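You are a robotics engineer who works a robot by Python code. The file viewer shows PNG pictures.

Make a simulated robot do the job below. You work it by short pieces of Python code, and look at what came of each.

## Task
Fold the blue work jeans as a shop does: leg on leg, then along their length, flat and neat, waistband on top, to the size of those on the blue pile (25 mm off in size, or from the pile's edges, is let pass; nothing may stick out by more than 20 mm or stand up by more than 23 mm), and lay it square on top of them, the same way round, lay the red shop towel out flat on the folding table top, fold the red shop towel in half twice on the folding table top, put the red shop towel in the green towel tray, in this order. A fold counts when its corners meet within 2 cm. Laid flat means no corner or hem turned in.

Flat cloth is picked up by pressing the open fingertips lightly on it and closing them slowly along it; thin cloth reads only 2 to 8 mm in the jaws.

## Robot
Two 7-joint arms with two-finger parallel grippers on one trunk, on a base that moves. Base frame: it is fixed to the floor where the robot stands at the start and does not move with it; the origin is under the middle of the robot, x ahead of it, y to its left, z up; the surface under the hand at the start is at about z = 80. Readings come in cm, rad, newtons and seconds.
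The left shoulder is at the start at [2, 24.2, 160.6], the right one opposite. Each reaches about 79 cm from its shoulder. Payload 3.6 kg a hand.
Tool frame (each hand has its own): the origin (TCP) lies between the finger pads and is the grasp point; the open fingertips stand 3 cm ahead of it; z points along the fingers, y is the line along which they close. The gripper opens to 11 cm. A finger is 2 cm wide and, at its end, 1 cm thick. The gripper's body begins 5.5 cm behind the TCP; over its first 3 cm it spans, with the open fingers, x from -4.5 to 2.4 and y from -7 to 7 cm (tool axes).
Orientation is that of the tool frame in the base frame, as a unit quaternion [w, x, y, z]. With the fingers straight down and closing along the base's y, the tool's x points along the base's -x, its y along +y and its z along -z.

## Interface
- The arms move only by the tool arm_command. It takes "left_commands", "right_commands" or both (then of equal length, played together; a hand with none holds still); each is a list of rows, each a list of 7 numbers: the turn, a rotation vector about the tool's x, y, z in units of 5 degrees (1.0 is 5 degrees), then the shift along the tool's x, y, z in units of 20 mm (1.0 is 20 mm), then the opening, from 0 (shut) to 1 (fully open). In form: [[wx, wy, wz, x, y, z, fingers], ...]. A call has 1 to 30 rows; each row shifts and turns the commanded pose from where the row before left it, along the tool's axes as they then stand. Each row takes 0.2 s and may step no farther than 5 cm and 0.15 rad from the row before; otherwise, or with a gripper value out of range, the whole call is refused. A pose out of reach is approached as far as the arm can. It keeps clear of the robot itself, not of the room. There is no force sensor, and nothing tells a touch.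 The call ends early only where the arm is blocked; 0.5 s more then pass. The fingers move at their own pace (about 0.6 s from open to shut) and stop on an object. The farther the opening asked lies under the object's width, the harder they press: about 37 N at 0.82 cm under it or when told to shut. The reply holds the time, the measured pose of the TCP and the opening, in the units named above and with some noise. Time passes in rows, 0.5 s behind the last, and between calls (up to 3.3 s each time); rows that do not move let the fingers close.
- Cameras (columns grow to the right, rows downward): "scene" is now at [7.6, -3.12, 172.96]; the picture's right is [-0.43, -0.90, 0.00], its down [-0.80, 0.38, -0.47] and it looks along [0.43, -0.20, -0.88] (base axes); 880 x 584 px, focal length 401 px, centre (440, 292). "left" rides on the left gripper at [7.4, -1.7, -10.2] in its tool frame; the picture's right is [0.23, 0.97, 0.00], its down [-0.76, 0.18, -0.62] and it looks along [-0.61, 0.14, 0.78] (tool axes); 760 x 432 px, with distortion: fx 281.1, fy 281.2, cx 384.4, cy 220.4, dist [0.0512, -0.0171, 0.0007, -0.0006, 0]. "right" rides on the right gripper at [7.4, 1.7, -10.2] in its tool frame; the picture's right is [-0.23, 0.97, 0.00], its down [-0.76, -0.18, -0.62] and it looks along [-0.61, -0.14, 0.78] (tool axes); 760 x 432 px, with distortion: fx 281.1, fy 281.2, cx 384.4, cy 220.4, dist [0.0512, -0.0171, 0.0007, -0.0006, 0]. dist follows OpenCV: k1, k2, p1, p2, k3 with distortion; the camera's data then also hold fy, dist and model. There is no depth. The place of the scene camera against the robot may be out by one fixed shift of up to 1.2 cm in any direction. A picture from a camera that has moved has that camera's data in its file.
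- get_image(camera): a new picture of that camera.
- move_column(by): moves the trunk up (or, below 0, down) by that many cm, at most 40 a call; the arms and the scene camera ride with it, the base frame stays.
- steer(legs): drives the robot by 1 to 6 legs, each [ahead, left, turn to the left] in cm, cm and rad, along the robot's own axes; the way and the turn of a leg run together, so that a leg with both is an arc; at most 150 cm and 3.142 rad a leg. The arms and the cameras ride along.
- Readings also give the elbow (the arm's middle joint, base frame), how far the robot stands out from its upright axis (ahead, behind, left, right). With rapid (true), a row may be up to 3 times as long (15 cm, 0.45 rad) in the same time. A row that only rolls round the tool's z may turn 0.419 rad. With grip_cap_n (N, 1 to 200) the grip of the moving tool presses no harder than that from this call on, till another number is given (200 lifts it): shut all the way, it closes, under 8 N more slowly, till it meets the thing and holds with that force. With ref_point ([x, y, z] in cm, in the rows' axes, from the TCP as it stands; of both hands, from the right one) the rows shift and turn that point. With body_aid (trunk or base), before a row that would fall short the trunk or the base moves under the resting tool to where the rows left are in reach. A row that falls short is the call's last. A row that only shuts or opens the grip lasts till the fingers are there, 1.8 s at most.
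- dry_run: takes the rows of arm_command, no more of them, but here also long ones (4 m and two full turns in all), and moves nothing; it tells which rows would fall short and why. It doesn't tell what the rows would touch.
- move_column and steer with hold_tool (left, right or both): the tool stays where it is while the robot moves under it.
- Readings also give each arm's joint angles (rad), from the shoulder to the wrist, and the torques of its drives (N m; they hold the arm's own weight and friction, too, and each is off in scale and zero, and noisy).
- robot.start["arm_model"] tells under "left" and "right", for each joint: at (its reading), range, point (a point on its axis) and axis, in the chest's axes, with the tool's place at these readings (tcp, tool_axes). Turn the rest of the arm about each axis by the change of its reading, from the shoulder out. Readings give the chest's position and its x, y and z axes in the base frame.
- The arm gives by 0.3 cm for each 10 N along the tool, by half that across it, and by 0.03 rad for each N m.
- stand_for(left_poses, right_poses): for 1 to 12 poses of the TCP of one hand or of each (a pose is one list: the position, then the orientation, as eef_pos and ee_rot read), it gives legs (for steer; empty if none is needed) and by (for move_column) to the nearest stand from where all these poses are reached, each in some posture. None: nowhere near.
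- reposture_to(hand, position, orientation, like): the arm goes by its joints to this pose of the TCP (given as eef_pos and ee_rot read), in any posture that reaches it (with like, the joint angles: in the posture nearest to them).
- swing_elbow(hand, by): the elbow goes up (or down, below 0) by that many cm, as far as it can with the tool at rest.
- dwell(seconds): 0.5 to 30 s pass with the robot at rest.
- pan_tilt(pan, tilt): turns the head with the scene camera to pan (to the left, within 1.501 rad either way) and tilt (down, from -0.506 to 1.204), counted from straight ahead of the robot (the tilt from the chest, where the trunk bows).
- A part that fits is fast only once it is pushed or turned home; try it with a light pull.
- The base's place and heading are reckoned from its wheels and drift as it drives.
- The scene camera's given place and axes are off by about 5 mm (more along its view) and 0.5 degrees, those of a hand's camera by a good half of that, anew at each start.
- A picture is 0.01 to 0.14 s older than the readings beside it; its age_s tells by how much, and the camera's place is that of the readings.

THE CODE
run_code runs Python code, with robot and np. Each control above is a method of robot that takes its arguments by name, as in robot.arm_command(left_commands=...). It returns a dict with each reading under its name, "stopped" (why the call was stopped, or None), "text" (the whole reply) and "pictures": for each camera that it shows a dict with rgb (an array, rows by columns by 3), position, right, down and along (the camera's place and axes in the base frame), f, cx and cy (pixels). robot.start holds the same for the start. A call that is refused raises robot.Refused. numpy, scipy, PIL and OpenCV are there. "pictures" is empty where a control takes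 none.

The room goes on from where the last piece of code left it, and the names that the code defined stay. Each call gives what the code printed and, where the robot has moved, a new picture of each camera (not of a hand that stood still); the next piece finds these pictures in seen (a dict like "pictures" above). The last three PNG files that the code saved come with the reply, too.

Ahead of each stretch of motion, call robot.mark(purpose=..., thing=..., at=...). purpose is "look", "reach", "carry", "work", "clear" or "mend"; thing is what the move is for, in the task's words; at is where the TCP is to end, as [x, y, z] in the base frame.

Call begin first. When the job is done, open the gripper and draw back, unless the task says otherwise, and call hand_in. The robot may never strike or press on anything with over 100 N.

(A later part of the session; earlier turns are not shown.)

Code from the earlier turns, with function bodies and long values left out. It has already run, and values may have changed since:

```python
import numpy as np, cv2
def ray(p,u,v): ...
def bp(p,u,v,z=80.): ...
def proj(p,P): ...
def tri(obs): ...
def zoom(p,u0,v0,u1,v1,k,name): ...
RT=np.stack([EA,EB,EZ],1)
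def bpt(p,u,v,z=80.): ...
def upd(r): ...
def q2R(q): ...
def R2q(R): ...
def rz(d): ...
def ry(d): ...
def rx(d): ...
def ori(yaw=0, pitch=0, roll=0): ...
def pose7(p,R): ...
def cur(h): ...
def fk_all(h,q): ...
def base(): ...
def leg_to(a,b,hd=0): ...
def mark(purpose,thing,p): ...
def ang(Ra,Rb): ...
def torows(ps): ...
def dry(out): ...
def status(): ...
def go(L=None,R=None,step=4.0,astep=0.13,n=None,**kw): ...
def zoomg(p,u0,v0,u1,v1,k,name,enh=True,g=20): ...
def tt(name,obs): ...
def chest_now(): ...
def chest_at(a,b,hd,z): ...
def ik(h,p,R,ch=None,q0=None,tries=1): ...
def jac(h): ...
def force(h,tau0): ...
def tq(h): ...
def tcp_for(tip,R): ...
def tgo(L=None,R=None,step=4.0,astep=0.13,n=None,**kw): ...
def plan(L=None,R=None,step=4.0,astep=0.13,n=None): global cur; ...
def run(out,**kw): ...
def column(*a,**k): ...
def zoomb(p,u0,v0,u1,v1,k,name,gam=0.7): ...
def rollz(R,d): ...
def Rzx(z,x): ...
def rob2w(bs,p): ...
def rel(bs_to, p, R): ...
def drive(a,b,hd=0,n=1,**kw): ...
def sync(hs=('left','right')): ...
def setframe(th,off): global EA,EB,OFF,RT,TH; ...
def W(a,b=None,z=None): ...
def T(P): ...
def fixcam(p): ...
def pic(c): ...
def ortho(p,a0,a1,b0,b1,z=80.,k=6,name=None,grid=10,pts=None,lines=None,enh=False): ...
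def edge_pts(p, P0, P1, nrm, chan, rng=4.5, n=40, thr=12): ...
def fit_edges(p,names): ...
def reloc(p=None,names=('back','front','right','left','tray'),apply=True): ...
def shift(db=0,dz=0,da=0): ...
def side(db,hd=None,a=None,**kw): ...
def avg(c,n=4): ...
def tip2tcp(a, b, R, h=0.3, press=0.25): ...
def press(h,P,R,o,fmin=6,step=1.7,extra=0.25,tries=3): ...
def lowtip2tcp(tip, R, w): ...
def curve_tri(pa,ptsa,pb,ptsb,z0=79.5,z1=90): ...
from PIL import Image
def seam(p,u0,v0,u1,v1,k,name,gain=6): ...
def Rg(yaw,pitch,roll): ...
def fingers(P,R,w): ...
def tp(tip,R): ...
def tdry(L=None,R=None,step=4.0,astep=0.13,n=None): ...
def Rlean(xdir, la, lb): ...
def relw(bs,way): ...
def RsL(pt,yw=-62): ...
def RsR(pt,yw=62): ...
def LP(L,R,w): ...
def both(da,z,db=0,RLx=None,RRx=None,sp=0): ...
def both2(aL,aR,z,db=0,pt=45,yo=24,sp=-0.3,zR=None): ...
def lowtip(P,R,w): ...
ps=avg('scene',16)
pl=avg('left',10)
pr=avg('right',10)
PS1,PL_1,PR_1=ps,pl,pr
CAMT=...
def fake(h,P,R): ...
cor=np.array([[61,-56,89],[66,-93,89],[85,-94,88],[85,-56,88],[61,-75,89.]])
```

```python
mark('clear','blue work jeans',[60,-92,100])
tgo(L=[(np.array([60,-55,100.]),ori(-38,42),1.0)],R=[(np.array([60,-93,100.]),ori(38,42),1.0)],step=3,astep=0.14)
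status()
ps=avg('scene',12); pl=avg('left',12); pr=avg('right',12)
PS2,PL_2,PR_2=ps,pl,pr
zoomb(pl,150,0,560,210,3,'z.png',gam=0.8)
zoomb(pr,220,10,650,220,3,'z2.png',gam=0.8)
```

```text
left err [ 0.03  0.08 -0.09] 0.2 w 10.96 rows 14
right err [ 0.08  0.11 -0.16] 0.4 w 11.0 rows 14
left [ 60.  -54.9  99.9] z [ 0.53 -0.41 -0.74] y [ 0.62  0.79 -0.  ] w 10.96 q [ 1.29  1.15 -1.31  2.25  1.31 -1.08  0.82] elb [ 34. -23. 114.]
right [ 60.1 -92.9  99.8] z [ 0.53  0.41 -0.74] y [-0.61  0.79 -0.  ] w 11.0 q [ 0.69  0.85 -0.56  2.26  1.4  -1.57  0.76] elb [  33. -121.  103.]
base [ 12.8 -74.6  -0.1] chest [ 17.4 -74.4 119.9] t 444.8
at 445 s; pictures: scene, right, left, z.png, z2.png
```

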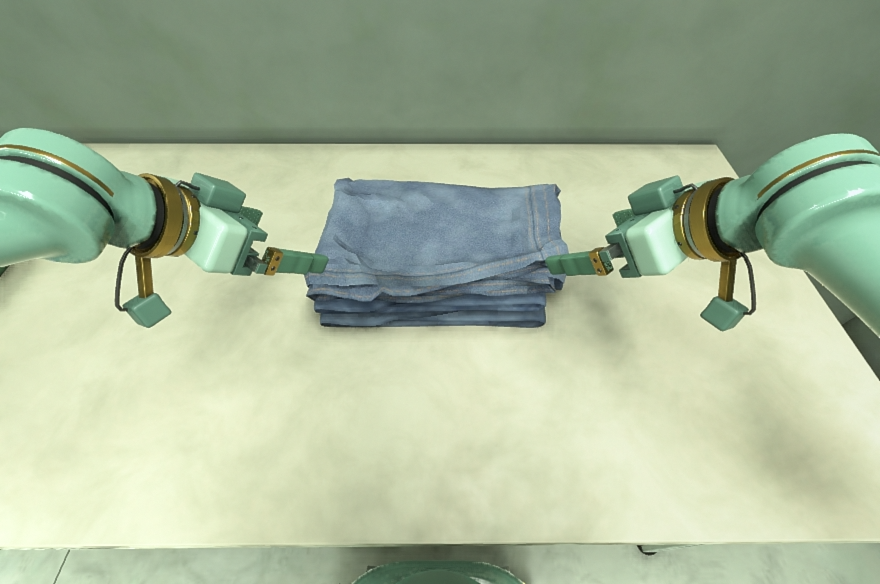

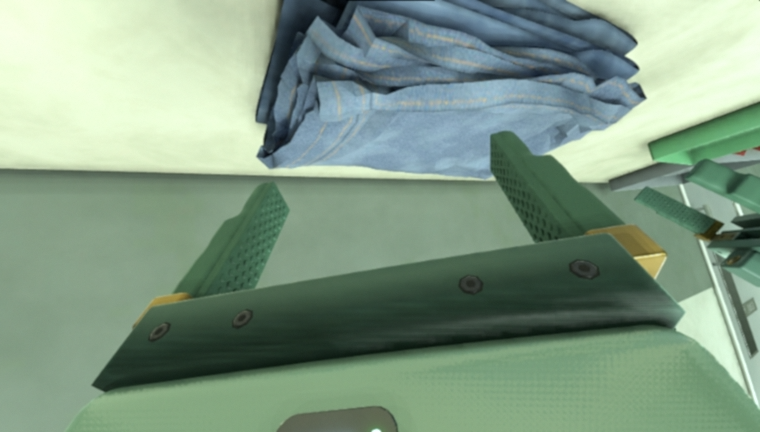

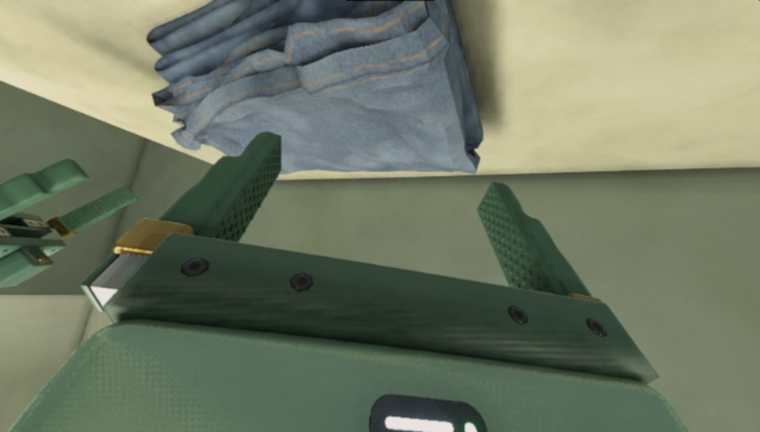

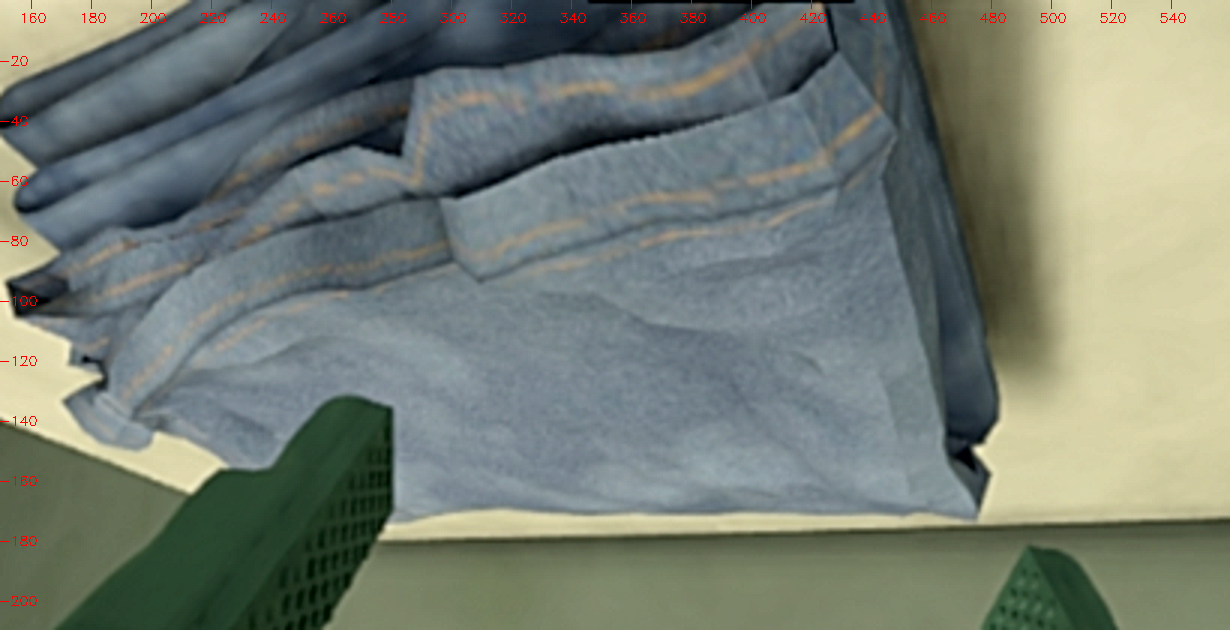

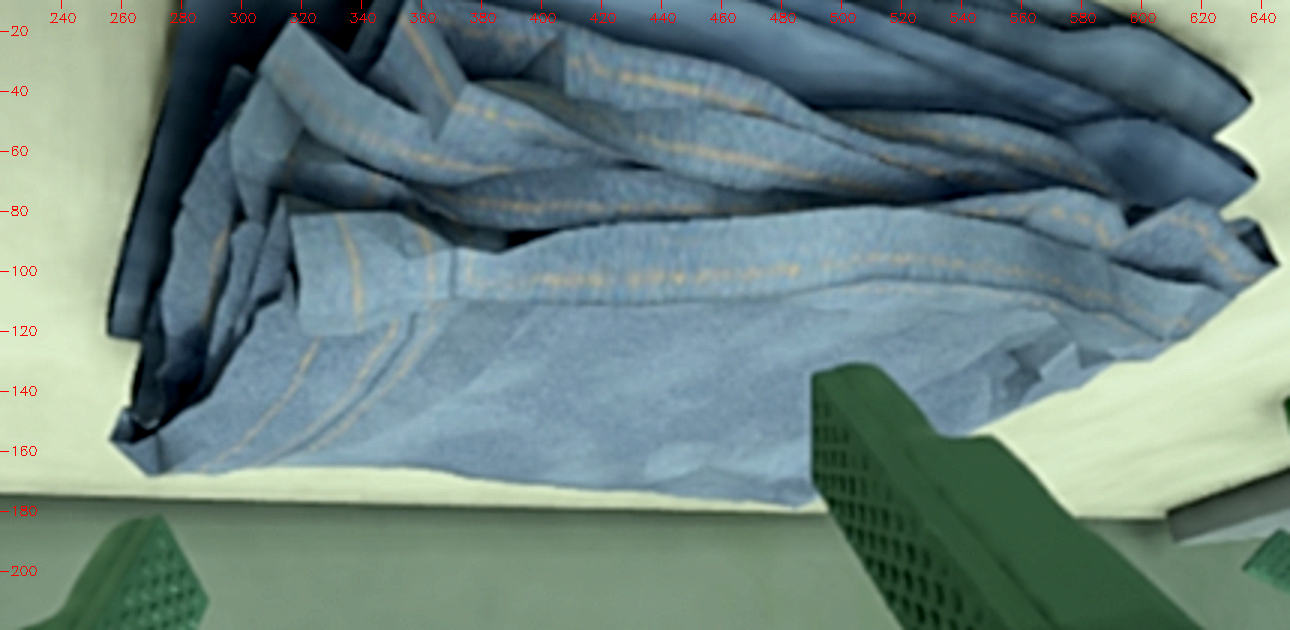

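```python
ps=PS1
tt('loop top R',[(pr,320,120),(ps,561,239),(pl,198,149)])
tt('loop stitch top',[(pr,339,118),(ps,552,241)])
tt('loop near',[(pr,316,80),(ps,569,259),(pl,171,133)])
tt('wb dark',[(pr,371,109),(ps,541,251),(pl,195,139)])
tt('hip corner top',[(pl,448,44),(ps,304,274),(pr,610,124)])
tt('hip crease top',[(pl,310,93),(ps,374,273)])
tt('hip crease low',[(pl,296,66),(ps,378,284)])
tt('kink',[(pl,284,52),(ps,383,291),(pr,594,93)])
tt('low tip',[(pl,288,25),(ps,372,300),(pr,618,76)])
tt('left low',[(pl,428,17),(ps,313,284)])
tt('right fold near',[(pr,315,17),(ps,563,285)])
tt('right fold near2',[(pr,365,56),(ps,549,277)])
tt('right fold near3',[(pr,406,18),(ps,529,293)])
print('outseam top'); curve_tri(pr,[(400,102),(440,103),(480,99),(520,96),(560,100),(590,110)],ps,[(540,256),(520,259),(500,263),(480,268),(460,274),(440,277),(420,279),(400,278),(376,276),(360,276)],84,93);
print('left seam'); curve_tri(pl,[(310,85),(340,76),(370,66),(400,60),(425,52)],ps,[(376,278),(360,276),(340,277),(322,274),(308,274)],84,93);
tt('pile top near-left',[(pr,638,68),(ps,315,309)])
tt('pile low near-left',[(pr,637,43),(ps,320,322)])
tt('pile top near-right',[(pl,154,66),(ps,544,306)])
tt('pile low near-right',[(pl,148,39),(ps,545,322)])
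```

```text
loop top R [ 69.5 -92.2  89.7] [(-0.0, -2.6), (-0.2, -0.6), (-0.2, 0.8)]
loop stitch top [ 68.9 -90.8  89.9] [(0.3, -0.6), (0.1, -0.3)]
loop near [ 66.4 -93.2  88.8] [(0.7, -1.3), (0.3, -0.3), (0.2, 0.2)]
wb dark [ 67.2 -88.8  89.7] [(-1.1, -2.3), (-1.1, -0.7), (-1.0, 0.7)]
hip corner top [ 64.7 -54.7  87.8] [(0.7, 5.7), (0.5, -2.6), (4.1, -5.3)]
hip crease top [ 63.2 -65.2  89.7] [(-1.6, -3.0), (-0.3, -1.6)]
hip crease low [ 62.  -65.7  88.3] [(-0.2, -0.4), (-0.0, -0.2)]
kink [ 61.3 -66.3  87.9] [(-0.0, 3.8), (-0.9, -1.4), (2.0, -4.8)]
low tip [ 60.  -64.8  87.2] [(-1.0, 1.7), (-1.0, 0.3), (-1.0, -0.6)]
left low [ 63.4 -55.8  86.3] [(0.4, 1.6), (0.1, 0.6)]
right fold near [ 65.  -93.   84.7] [(1.3, -5.4), (0.4, -2.1)]
right fold near2 [ 64.1 -90.1  87.7] [(1.4, -4.1), (0.4, -1.8)]
right fold near3 [ 62.6 -87.4  85.5] [(0.3, -1.0), (0.0, -0.4)]
outseam top
(400, 102) [ 65.4 -87.1  90.1] 0.0
(440, 103) [ 64.6 -83.8  90.1] 0.1
(480, 99) [ 63.8 -80.1  89.7] 0.0
(520, 96) [ 62.7 -76.5  89.6] 0.0
(560, 100) [ 61.8 -72.4  89.9] 0.1
(590, 110) [ 60.8 -70.1  91.2] 0.0
left seam
(310, 85) [ 60.9 -62.4  91.4] 0.0
(340, 76) [ 61.4 -60.5  90.8] 0.0
(370, 66) [ 62.7 -59.2  89.4] 0.1
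(400, 60) [ 63.3 -57.4  88.9] 0.0
(425, 52) [ 63.6 -55.8  88.5] 0.0
pile top near-left [ 60.8 -55.9  83.7] [(-0.0, -0.0), (0.0, -0.0)]
pile low near-left [ 60.2 -56.1  81. ] [(-0.2, 0.3), (0.0, 0.2)]
pile top near-right [ 61.8 -90.   83. ] [(0.6, 0.8), (-0.0, 0.6)]
pile low near-right [ 60.8 -90.6  80.1] [(0.6, 0.9), (-0.0, 0.6)]
at 445 s; pictures: none, as the robot has not moved
```

```python
def sweep(pics,a0,a1,b0,b1,zs,k=5,win=1.6,hp=1.2,masks=None):
    sc=[]
    for z in zs:
        ims=[];ms=[]
        for p in pics:
            o=ortho(p,a0,a1,b0,b1,z=z,k=k,grid=0).astype(np.float32)
            m=((o[...,2]>o[...,1]*0.98)&(o.sum(-1)>60)).astype(np.float32)
            g=np.log(o.mean(-1)+8); c=np.log(o[...,0]+8)-np.log(o[...,2]+8)
            def h(x):
                return (cv2.GaussianBlur(x*m,(0,0),k*0.2)/(cv2.GaussianBlur(m,(0,0),k*0.2)+1e-3)-cv2.GaussianBlur(x*m,(0,0),k*hp)/(cv2.GaussianBlur(m,(0,0),k*hp)+1e-3))
            ims.append(np.stack([h(g),2*h(c)],-1)); ms.append(m)
        tot=0;wt=0
        for i in range(len(pics)):
            for j in range(i+1,len(pics)):
                m=(ms[i]*ms[j])[...,None]; B=lambda x: cv2.GaussianBlur((x*m).sum(-1),(0,0),k*win)
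                ncc=B(ims[i]*ims[j])/np.sqrt(B(ims[i]**2)*B(ims[j]**2)+1e-9); w=cv2.GaussianBlur(m[...,0],(0,0),k*win)
                tot=tot+ncc*w; wt=wt+w
        sc.append(tot/(wt+0.5))
    sc=np.array(sc); return np.array(zs)[sc.argmax(0)],sc.max(0)
def showH(H,S,a0,a1,b0,b1,k=5,st=2,thr=0.2):
    print('a\\b '+' '.join('%5d'%b for b in np.arange(b1-1,b0,-st*1.5)))
    for a in np.arange(a1-1,a0,-st):
        print('%4d'%a,' '.join(('%5.1f'%H[int((a1-a)*k),int((b1-b)*k)] if S[int((a1-a)*k),int((b1-b)*k)]>thr else '    .') for b in np.arange(b1-1,b0,-st*1.5)))
H,S=sweep([PS1,PL_2,PR_2,PL_1,PR_1],58,88,-97,-54,np.arange(85.5,92.1,0.2))
showH(H,S,58,88,-97,-54)
```

```text
a\b   -55   -58   -61   -64   -67   -70   -73   -76   -79   -82   -85   -88   -91   -94
  87     .     .  87.5  87.5  87.1  87.1  87.3     .     .     .     .     .     .     .
  85     .     .     .  87.7  87.1  87.1  87.3     .     .     .     .     .     .     .
  83     .  89.1  88.7     .  88.1  88.1     .     .     .     .     .     .     .     .
  81     .  89.1  88.7  88.7  88.1  88.1  88.7  88.5     .     .     .     .     .     .
  79  89.5  89.7  88.7  88.7  88.7  88.3  88.7  88.5  88.5  88.5  88.3     .     .     .
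  77  87.3  89.7  88.7  88.7  88.7  88.5  88.5  88.5  88.5  88.5  88.3     .     .  89.3
  75  86.7  86.9  88.7  88.3  88.7  88.5  88.5  88.3  88.5  88.7     .     .     .  89.5
  73  91.5  88.9  88.7  88.3  88.7  88.5  88.3  88.3  88.5  88.9  89.3     .  86.5  89.5
  71  91.7  89.1  89.1     .  88.7  88.5  88.3  88.3  88.5  89.1  89.3     .     .     .
  69     .  89.1  89.1  89.1  88.7  88.5  88.3  88.3     .     .  89.9     .     .  91.5
  67     .  89.7  89.1  89.1  89.1     .     .  89.9  89.9  89.9  89.9  89.9  89.7     .
  65  87.5  87.7  88.3     .  89.3  90.1  89.9  89.9  89.9  89.9  89.9  89.7  89.5  85.9
  63  87.7  87.7  88.3  88.3  88.3  90.3  90.1  89.9  85.5  85.7  86.1  87.5  86.9     .
  61  87.7  87.5  87.7  88.1  87.5  88.1  90.1  85.5  85.5  85.9  86.1  86.9     .     .
  59     .  89.3  91.3  88.1  87.5  89.7  89.9  85.9  86.1  85.9  88.3  87.7     .     .
at 445 s; pictures: none, as the robot has not moved
```

```python
def Rflat(yaw,pitch):
    R=rollz(ori(yaw,pitch),90); return R if R[0,0]<0 else rollz(ori(yaw,pitch),-90)
RPR=Rflat(100,83); RPL=Rflat(-88,83)
PPR=np.array([64.9,-83,93.8]); PPL=np.array([62.8,-67,93.8])
print(ik('right',PPR,RPR,tries=2),ik('left',PPL,RPL,tries=2))
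print(tdry(R=[(PPR+[0,0,6],RPR,1.0),(PPR,RPR,1.0)],step=3))
print(tdry(L=[(PPL+[0,0,6],RPL,1.0),(PPL,RPL,1.0)],R=[(PPR+[0,0,6],RPR,1.0),(PPR,RPR,1.0)],step=3))
```

```text
(0.0, array([ 0.78,  0.29, -0.4 ,  1.09,  2.5 , -1.88,  0.66])) (0.0, array([ 0.72,  0.56, -0.76,  1.44,  2.53, -1.18,  0.41]))
OK
OK
at 445 s; pictures: scene
```

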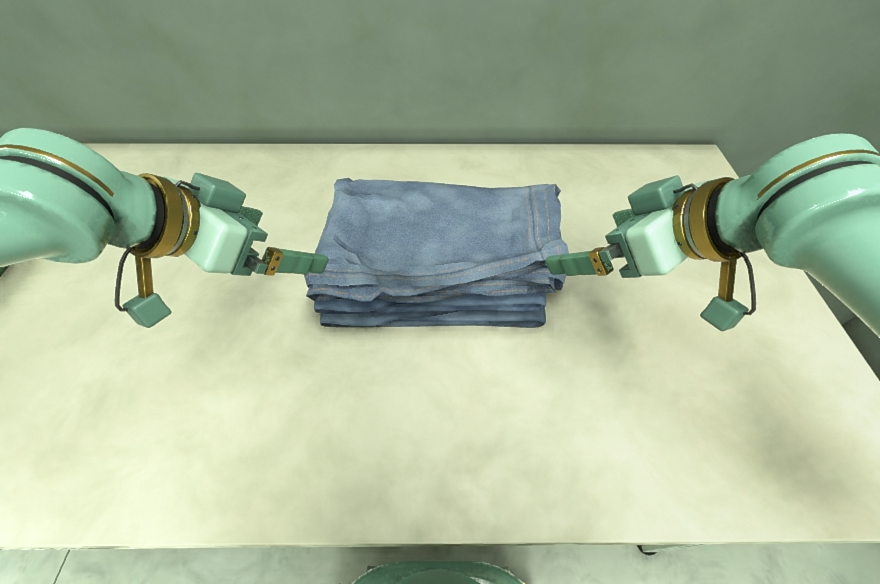

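```python
PPR=np.array([65.2,-82.3,93.8]); PPL=np.array([63.2,-70,93.8])
mark('work','blue work jeans: pat the edge flat',PPR)
tgo(L=[(PPL+[0,0,5.5],RPL,1.0)],R=[(PPR+[0,0,5.5],RPR,1.0)],step=3,astep=0.14)
tL0=tq('left'); tR0=tq('right')
tgo(L=[(PPL+[0,0,0.8],RPL,1.0)],R=[(PPR+[0,0,0.8],RPR,1.0)],n=[4])
status(); print(force('left',tL0),force('right',tR0))
```

```text
left err [ 0.07 -0.12 -0.01] 0.3 w 10.96 rows 11
right err [0.13 0.16 0.21] 0.1 w 11.0 rows 11
left err [-0.03  0.02  0.04] 0.2 w 10.92 rows 4
right err [-0.    0.17  0.05] 0.2 w 10.93 rows 4
left [ 63.2 -70.   94.6] z [ 0.04 -0.99 -0.12] y [-0.    0.12 -0.99] w 10.92 q [ 0.8   0.55 -0.88  1.45  2.54 -1.06  0.37] elb [ 38. -36.  99.]
right [ 65.2 -82.1  94.6] z [-0.17  0.98 -0.12] y [-0.02  0.12  0.99] w 10.93 q [ 0.84  0.36 -0.6   1.1   2.6  -1.72  0.56] elb [  41. -108.   99.]
base [ 12.8 -74.6  -0.1] chest [ 17.3 -74.5 120.1] t 448.9
[1.5 1.5 3.5] [-0.8 -1.8  3.7]
at 449 s; pictures: scene, right, left
```

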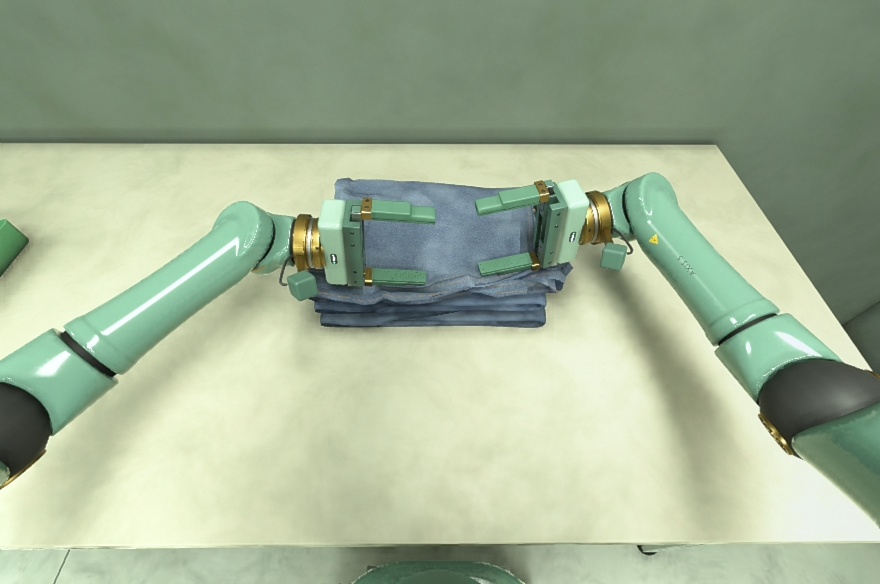

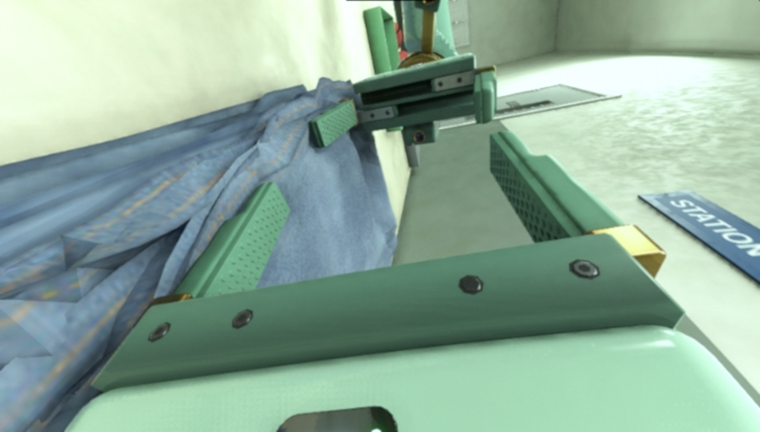

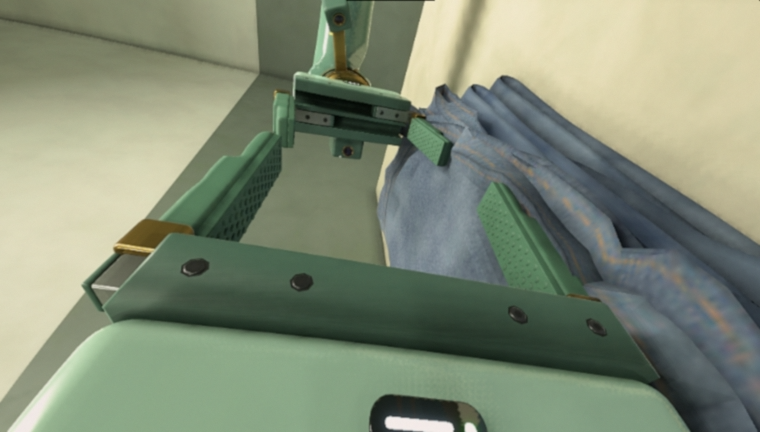

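```python
tgo(L=[(PPL+[0,0,-0.4],RPL,1.0)],R=[(PPR+[0,0,-0.4],RPR,1.0)],n=[3])
fL,fR=force('left',tL0),force('right',tR0); print(fL,fR,cur('left')[0].round(2),cur('right')[0].round(2))
if max(fL[2],fR[2])<13:
    tgo(L=[(PPL+[0,0,-0.9],RPL,1.0)],R=[(PPR+[0,0,-0.9],RPR,1.0)],n=[2])
    print(force('left',tL0),force('right',tR0),cur('left')[0].round(2),cur('right')[0].round(2))
mark('clear','blue work jeans',[60,-93,100])
tgo(L=[(PPL+[0,0,5.5],RPL,1.0),(np.array([60,-55,100.]),ori(-38,42),1.0)],R=[(PPR+[0,0,5.5],RPR,1.0),(np.array([60,-93,100.]),ori(38,42),1.0)],n=[4,11])
status()
PS3,PL_3,PR_3=avg('scene',12),avg('left',12),avg('right',12)
H3,S3=sweep([PS3,PL_3,PR_3],58,88,-97,-54,np.arange(85.5,92.1,0.2))
showH(H3,S3,58,88,-97,-54)
```

```text
left err [-0.07  0.06  0.48] 0.2 w 10.8 rows 3
right err [-0.08  0.2   0.42] 0.3 w 10.82 rows 3
[ 1.4  3.9 11.7] [-2.2 -2.7 14.8] [ 63.13 -69.94  93.88] [ 65.12 -82.1   93.82]
left err [0.17 0.2  0.11] 0.3 w 10.97 rows 16
right err [ 0.16 -0.01  0.01] 0.3 w 10.99 rows 16
left [ 60.2 -54.8 100.1] z [ 0.53 -0.42 -0.74] y [ 0.62  0.79 -0.  ] w 10.97 q [ 1.08  1.11 -1.05  2.25  1.35 -1.19  0.79] elb [ 33. -23. 111.]
right [ 60.2 -93.  100. ] z [ 0.52  0.41 -0.75] y [-0.62  0.79  0.  ] w 10.99 q [ 0.72  0.87 -0.58  2.25  1.41 -1.55  0.76] elb [  33. -122.  103.]
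base [ 12.8 -74.6  -0.1] chest [ 17.6 -74.5 119.9] t 454.0
a\b   -55   -58   -61   -64   -67   -70   -73   -76   -79   -82   -85   -88   -91   -94
  87     .     .  87.5  87.3  87.1  87.1     .  86.1     .     .     .     .     .     .
  85     .     .  87.7  87.5  87.1  87.1     .  86.3  87.1  86.9     .     .     .     .
  83  88.5     .     .  87.9  88.1  88.1  88.3  88.1  87.9  87.1     .     .  88.3  87.1
  81     .  88.9  88.9  88.3  88.3  88.3  88.5  88.3  88.1  88.1  88.1  88.5  88.5     .
  79     .  89.3  88.9  88.7  88.5  88.5  88.5  88.5  88.3  88.3  88.3  88.7  88.9     .
  77     .  89.3  88.7  88.7  88.5  88.5  88.5  88.5  88.3  88.3  88.3  88.9  89.1     .
  75     .  89.1  88.5  88.3  88.5  88.5  88.3  88.3  88.1  88.5  88.9  89.1  89.1     .
  73     .  88.9  88.5  88.3  88.5  88.5  88.1  88.1  88.1  88.7  89.1  89.1     .     .
  71     .  89.1  88.9  88.5  88.5  88.3  88.1  88.1  88.1  88.5  89.1  89.1     .     .
  69     .  89.1  89.1  88.9  88.5  88.3  88.1  88.1  88.1  88.5  88.7  88.9     .     .
  67     .  89.1  89.1  88.9  88.5  88.5  88.3  88.5  88.3  88.5  88.7  88.7  87.7     .
  65     .  89.3  89.3  88.9  88.7  88.7  88.9  88.9  88.5  88.3  88.7  88.7  87.7  85.7
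  63     .  89.1  89.3  88.7  86.9  87.1  87.3  87.7  88.1  88.1  85.5  86.1  85.9     .
  61  87.5  87.7  87.7  86.9  86.9  87.1  87.3  87.7  85.5  85.9  86.3  86.3     .     .
  59     .  87.7  87.5  86.9  86.9  87.3  91.7  91.9  86.1  87.5  87.3  87.7     .     .
at 454 s; pictures: scene, right, left
```

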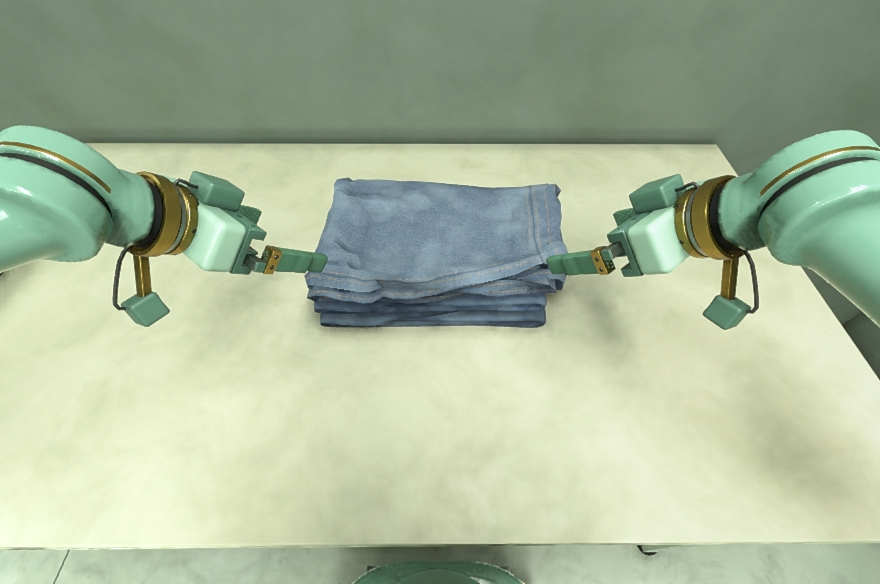

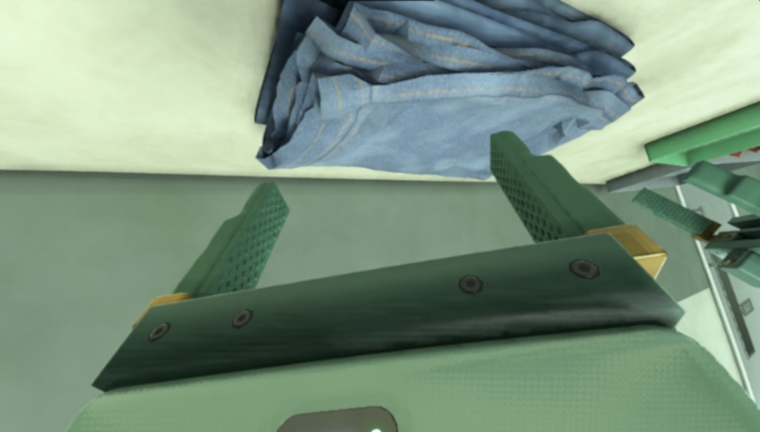

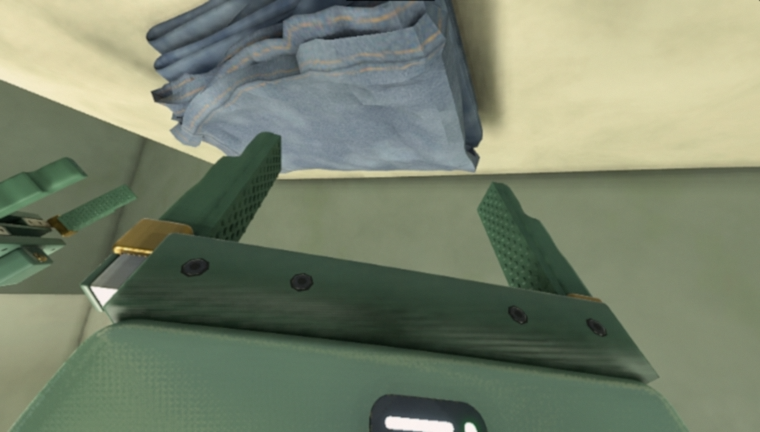

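```python
tt('loop top R',[(PR_3,323,118),(PL_3,197,148)])
tt('hip corner',[(PL_3,445,40),(PR_3,609,124)])
mark('reach','red shop towel',[58,35,86])
r=column(11)
r=drive(9.5,30,0)
ps=reloc(); status()
ps=avg('scene',10)
ortho(ps,30,110,-10,70,z=81,k=12,name='o.png',enh=True)
```

```text
loop top R [ 69.4 -91.9  89.8] [(0.0, 0.1), (-0.0, -0.1)]
hip corner [ 64.5 -54.7  88. ] [(0.6, 7.1), (1.9, -3.0)]
column None [ 14.8 -74.5 130.9]
base [ 9.1 29.5 -0.2] None
fit [0.05 1.18 3.19]  front:20/21 med -0.01 left:40/40 med 0.03
base now [10.3 32.7 -0.1]
left [ 57.6  52.4 111. ] z [ 0.53 -0.41 -0.74] y [ 0.61  0.79 -0.  ] w 10.97 q [ 0.99  1.03 -1.01  2.14  1.38 -1.22  0.72] elb [ 30.  82. 121.]
right [ 57.6  14.6 111. ] z [ 0.52  0.41 -0.75] y [-0.62  0.79  0.  ] w 10.99 q [ 0.87  0.95 -0.85  2.14  1.38 -1.35  0.74] elb [ 30. -15. 118.]
base [10.3 32.7 -0.1] chest [ 12.3  32.9 131. ] t 462.5
at 462 s; pictures: scene, right, left, o.png
```

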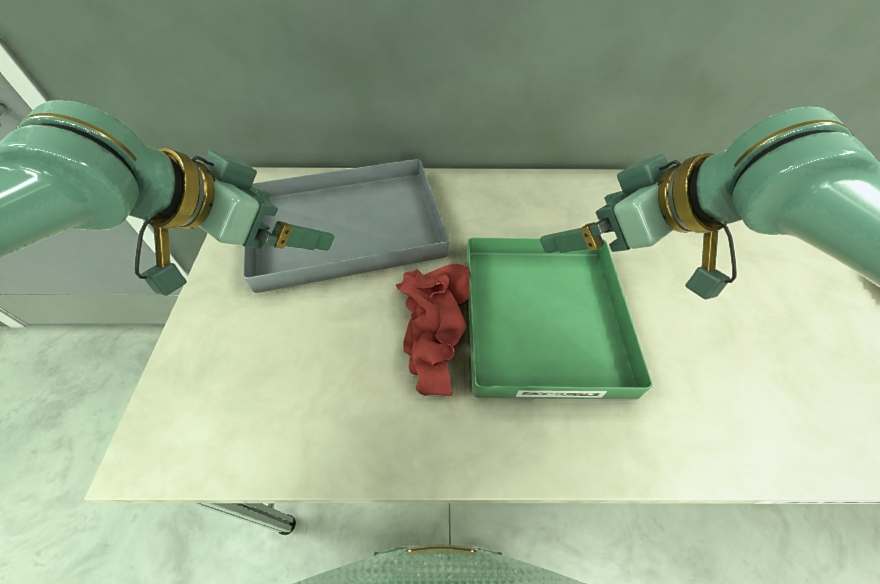

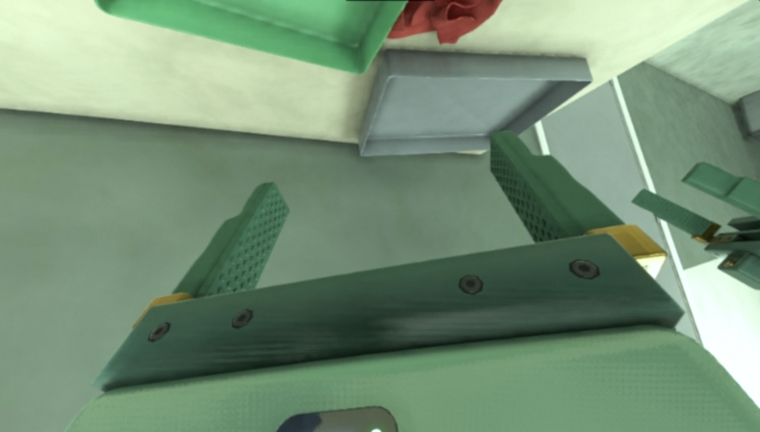

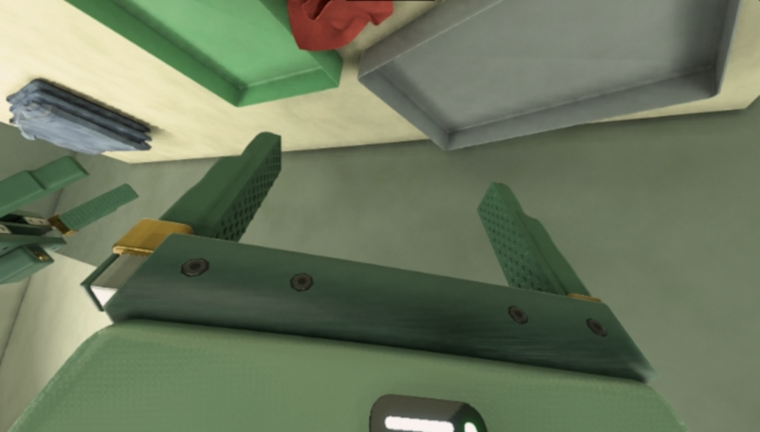

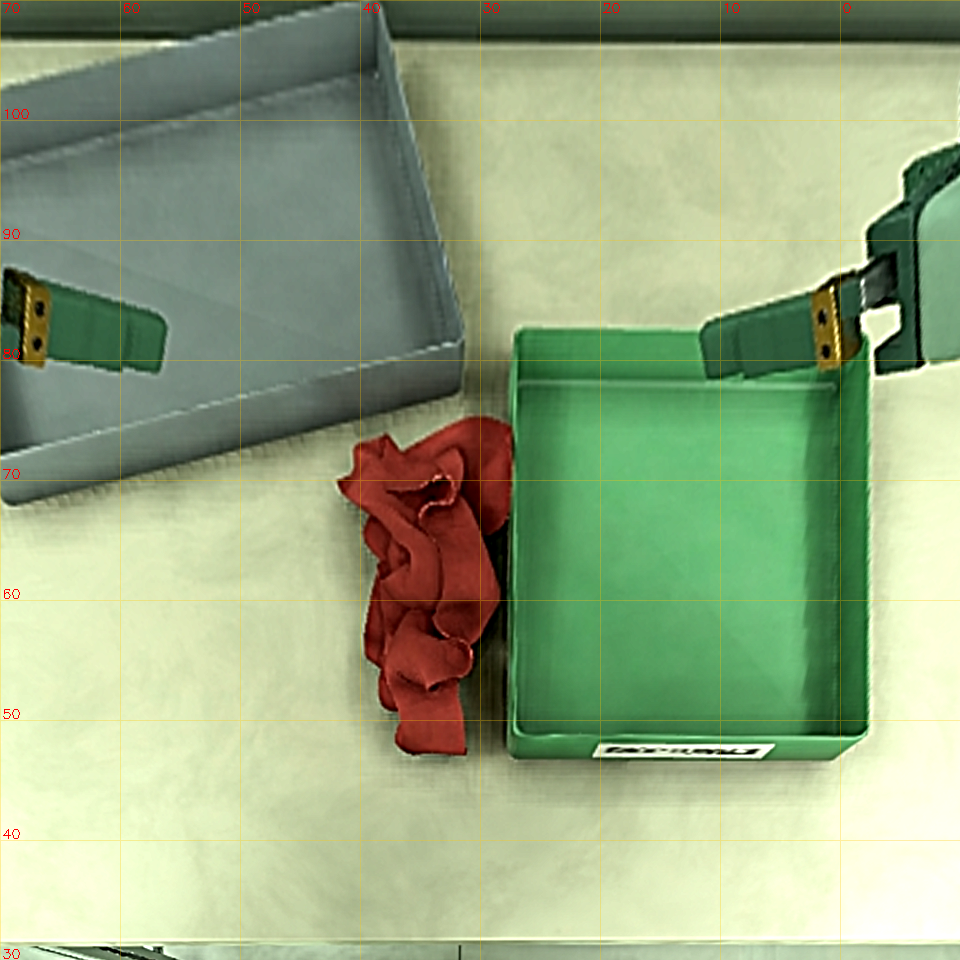

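```python
ps=avg('scene',24)
def zred(p,u0,v0,u1,v1,k,name,g=10):
    f=p['rgb'].astype(np.float32)[v0:v1,u0:u1]
    f=cv2.resize(f,None,fx=k,fy=k,interpolation=cv2.INTER_CUBIC)
    f=f+0.8*(f-cv2.GaussianBlur(f,(0,0),k*1.0))
    im=(255*np.clip(f/255*1.25,0,1)**0.75).astype(np.uint8)
    for u in range((u0//g+1)*g,u1,g): cv2.putText(im,str(u),(int((u-u0+.5)*k)-12,14),0,0.42,(0,0,255),1); cv2.line(im,(int((u-u0+.5)*k),16),(int((u-u0+.5)*k),24),(0,0,255),1)
    for v in range((v0//g+1)*g,v1,g): cv2.putText(im,str(v),(8,int((v-v0+.5)*k)+4),0,0.42,(0,0,255),1); cv2.line(im,(0,int((v-v0+.5)*k)),(7,int((v-v0+.5)*k)),(0,0,255),1)
    Image.fromarray(im).save(name)
zred(ps,380,255,485,405,8,'z.png')
PT0=ps
```

```text
at 462 s; pictures: z.png
```

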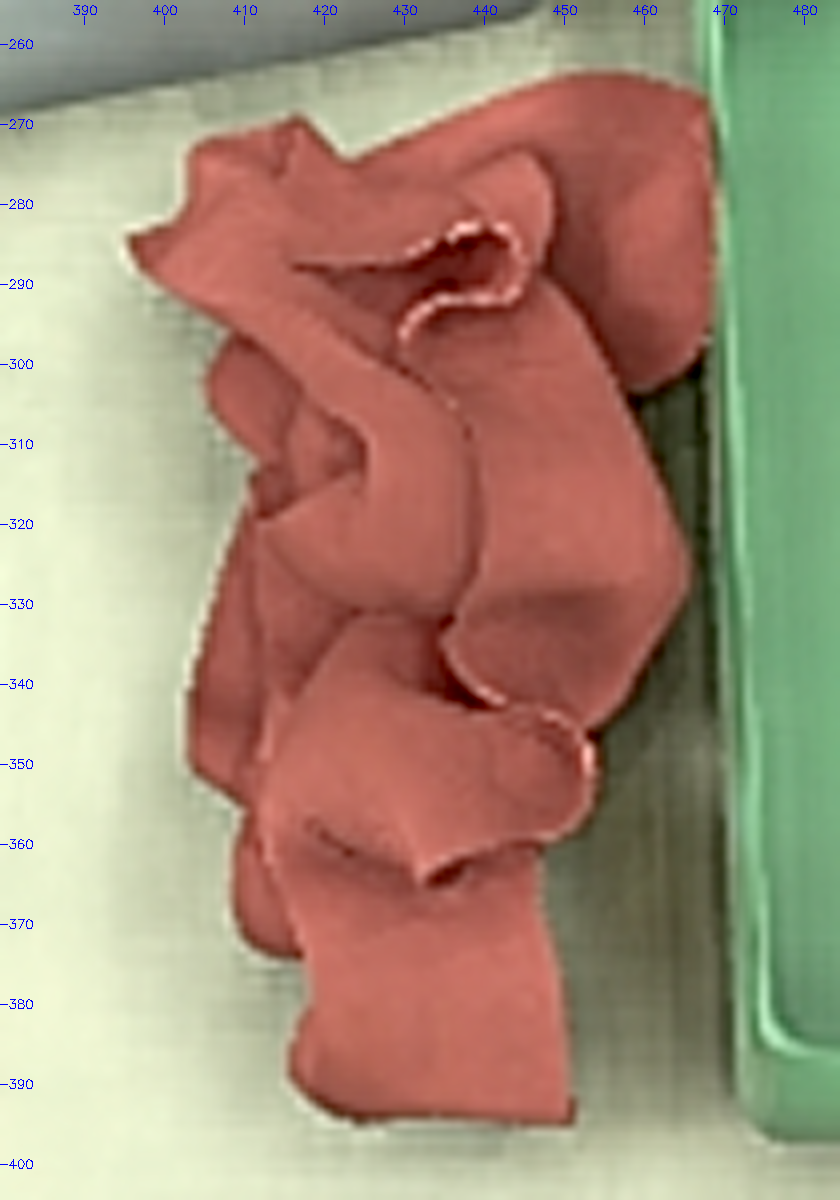

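```python
PL=np.array([66,42,97.]); RL=ori(-15,18); PR=np.array([47,30,95.]); RR=ori(20,12)
print(ik('left',PL,RL),ik('right',PR,RR))
t=tdry(L=[(PL,RL,0.8)],R=[(PR,RR,0.8)],step=3); print(t)
if t=='OK':
    tgo(L=[(PL,RL,0.8)],R=[(PR,RR,0.8)],step=3); status()
    PTL1,PTR1=avg('left',10),avg('right',10)
```

```text
(0.0, array([ 1.1 ,  0.34, -1.25,  1.35,  1.33, -1.58,  1.15])) (0.0, array([ 0.87,  0.35, -1.33,  1.92,  1.36, -2.01,  1.71]))
OK
left err [ 0.2  -0.04  0.05] 0.3 w 8.73 rows 9
right err [ 0.02 -0.12  0.15] 0.3 w 8.79 rows 9
left [66.2 42.  97. ] z [ 0.3  -0.08 -0.95] y [0.26 0.97 0.  ] w 8.73 q [ 1.1   0.34 -1.24  1.35  1.33 -1.59  1.15] elb [ 41.  65. 116.]
right [47.  29.9 95.2] z [ 0.2   0.07 -0.98] y [-0.34  0.94 -0.  ] w 8.79 q [ 0.86  0.35 -1.32  1.93  1.36 -2.02  1.71] elb [ 37.   0. 110.]
base [10.3 32.7 -0.1] chest [ 12.2  33.  130.9] t 464.9
at 465 s; pictures: scene, right, left
```

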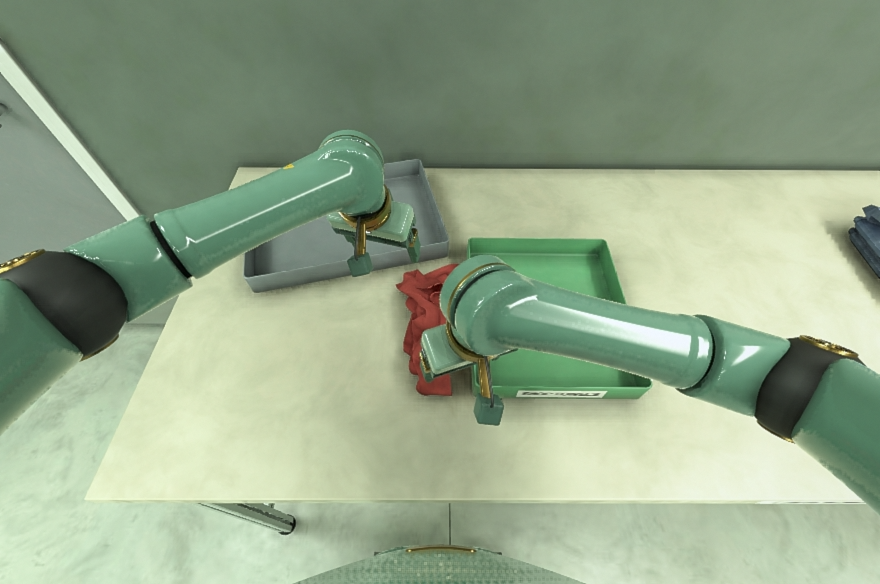

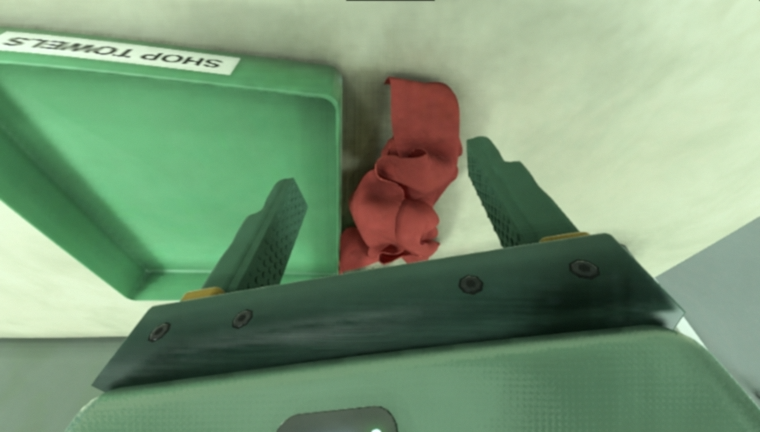

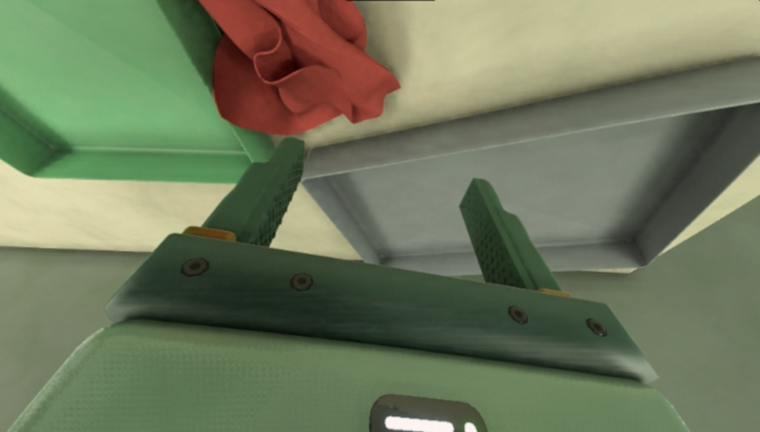

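```python
zred(PTL1,195,0,415,145,6,'z.png',g=20)
zred(PTR1,330,65,480,280,6,'z2.png',g=20)
```

```text
at 465 s; pictures: z.png, z2.png
```

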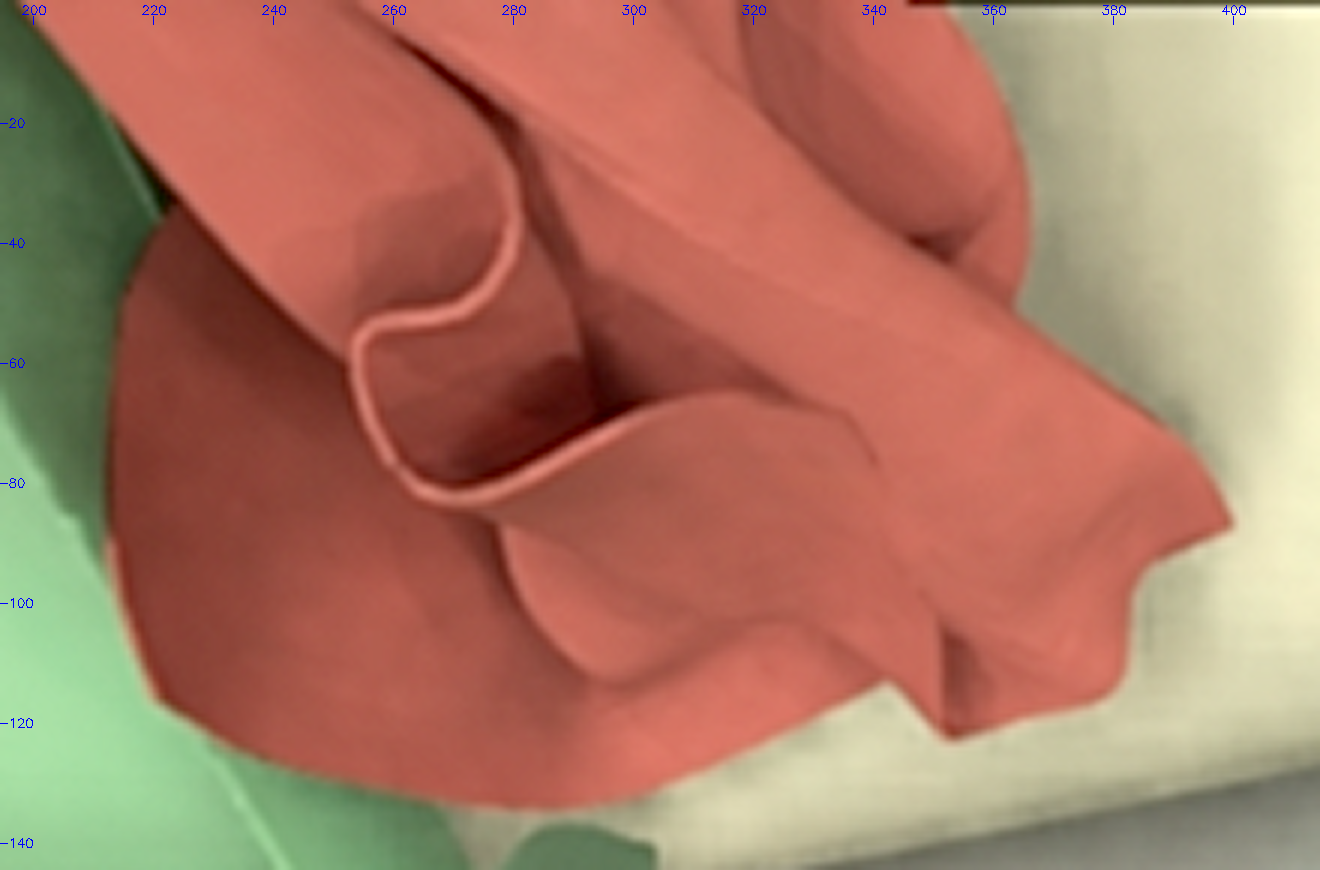

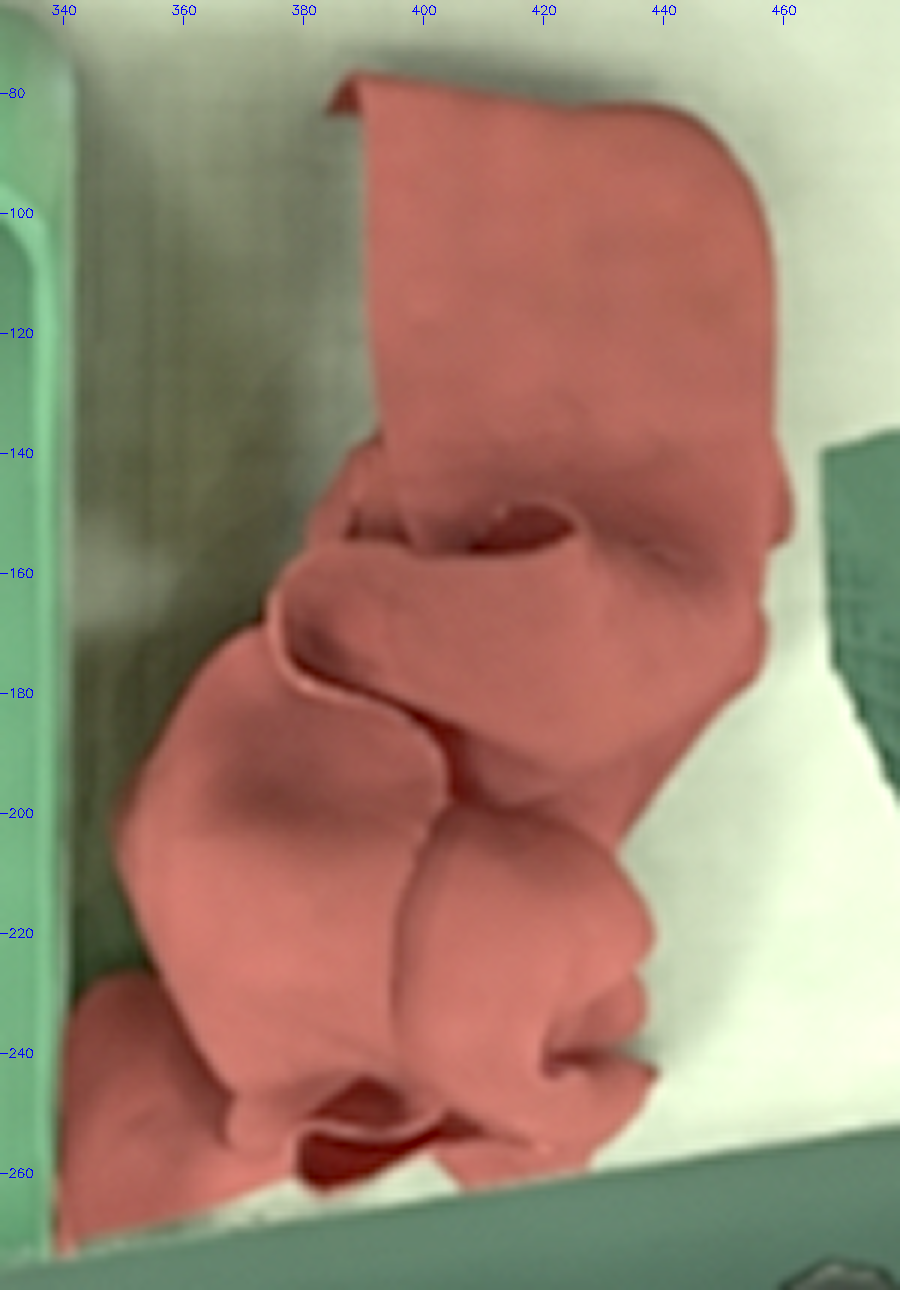

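```python
ps=PT0
pts=[]
def t3(n,o):
    X=tt(n,o); pts.append(X); return X
t3('corner tip',[(PTR1,384,84),(ps,452,392)])
t3('corner bend',[(PTR1,389,77),(ps,451,395)])
t3('edge',[(PTR1,394,140),(ps,446,364)])
t3('curl',[(PTR1,426,152),(ps,432,365)])
t3('loop',[(PTR1,374,167),(ps,454,351)])
t3('s1',[(PTR1,404,194),(ps,435,334)])
t3('s2',[(PTR1,404,248),(ps,429.5,297),(PTL1,281,34)])
t3('s3',[(PTR1,379,255),(ps,445,291),(PTL1,254,57)])
t3('s4',[(PTR1,385,263),(ps,440,282.5),(PTL1,268,82)])
t3('end',[(ps,416,288),(PTL1,336,68),(PTR1,421,256)])
tt('tipA',[(ps,395,284),(PTL1,400,87),(PTR1,439,244)])
tt('tipB',[(ps,416,269),(PTL1,353,123)])
tt('tipC',[(ps,403,273),(PTL1,381,115)])
tt('tongue left',[(PTR1,450,88),(ps,417,391)])
print(pts[0])
```

```text
corner tip [48.4 30.9 79.5] [(0.8, -1.9), (0.3, -0.9)]
corner bend [47.5 31.1 80.2] [(0.4, -1.5), (0.1, -0.7)]
edge [52.1 32.  82.2] [(-0.4, 0.4), (-0.2, 0.2)]
curl [50.4 34.2 85.6] [(1.4, -1.5), (0.5, -0.8)]
loop [53.8 30.6 83.8] [(1.3, -0.6), (0.6, -0.4)]
s1 [57.2 33.9 83.6] [(0.6, -0.4), (0.3, -0.2)]
s2 [63.9 34.9 85.4] [(0.7, -1.0), (0.1, -0.7), (-1.1, -0.3)]
s3 [65.4 32.3 85.3] [(1.1, -2.5), (-0.6, -1.0), (-3.7, 1.5)]
s4 [66.7 33.1 85.8] [(0.5, -0.5), (0.1, -0.1), (-0.5, 0.5)]
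end [66.4 37.6 84.7] [(-0.6, -0.6), (-2.9, 1.1), (0.8, -1.5)]
tipA [70.8 42.1 79.8] [(0.3, 0.2), (-0.6, 1.5), (0.9, -0.4)]
tipB [72.5 37.8 82.5] [(-0.1, 0.2), (-0.0, 0.3)]
tipC [72.1 40.4 81.8] [(-0.0, -0.1), (0.1, -0.2)]
tongue left [48.9 37.  78.2] [(-0.0, 0.2), (-0.0, 0.1)]
[48.41044947 30.92107677 79.46654915]
at 465 s; pictures: none, as the robot has not moved
```

```python
RT1=rollz(ori(32,10),-90); print(RT1.round(2))
d=np.array([np.cos(np.radians(32)),np.sin(np.radians(32)),0]); c0=np.array([47.4,31.8,0])
L0=c0-2.3*d+[0,0,79.75]
P0=lowtip2tcp(L0,RT1,4.6); print(P0.round(1),ik('right',P0,RT1))
RLw=ori(-70,55); PLw=np.array([48,58,100.])
mark('reach','red shop towel: near corner',P0)
tgo(R=[(P0+[0,0,3.5],RT1,4.6/11)],L=[(PLw,RLw,0.6)],step=3,astep=0.14)
tR0=tq('right')
tgo(R=[(P0,RT1,4.6/11)],n=[3])
status(); print(force('right',tR0))
pr=avg('right',4); zred(pr,290,80,500,260,5,'z.png',g=20)
```

```text
[[ 0.53 -0.84  0.15]
 [-0.85 -0.52  0.09]
 [-0.   -0.17 -0.98]]
[47.8 32.  83.3] (0.0, array([ 0.93,  0.26, -1.65,  1.53,  1.16, -1.43, -0.29]))
left err [-0.03  0.05 -0.18] 0.3 w 7.04 rows 13
right err [ 0.21  0.02 -0.1 ] 0.4 w 4.56 rows 13
right err [ 0.11 -0.07  0.23] 0.4 w 4.56 rows 3
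left [47.9 58.  99.8] z [ 0.28 -0.77 -0.58] y [0.94 0.34 0.  ] w 6.59 q [ 0.48  1.31 -0.95  1.96  2.27 -0.66 -1.09] elb [ 20.  86. 122.]
right [47.9 32.  83.5] z [ 0.15  0.09 -0.98] y [-0.84 -0.52 -0.18] w 4.56 q [ 0.88  0.26 -1.58  1.54  1.14 -1.48 -0.3 ] elb [ 37.   3. 110.]
base [10.3 32.7 -0.1] chest [ 12.3  32.7 130.8] t 469.2
[-2.7 -4.9 11.9]
at 469 s; pictures: scene, right, left, z.png
```

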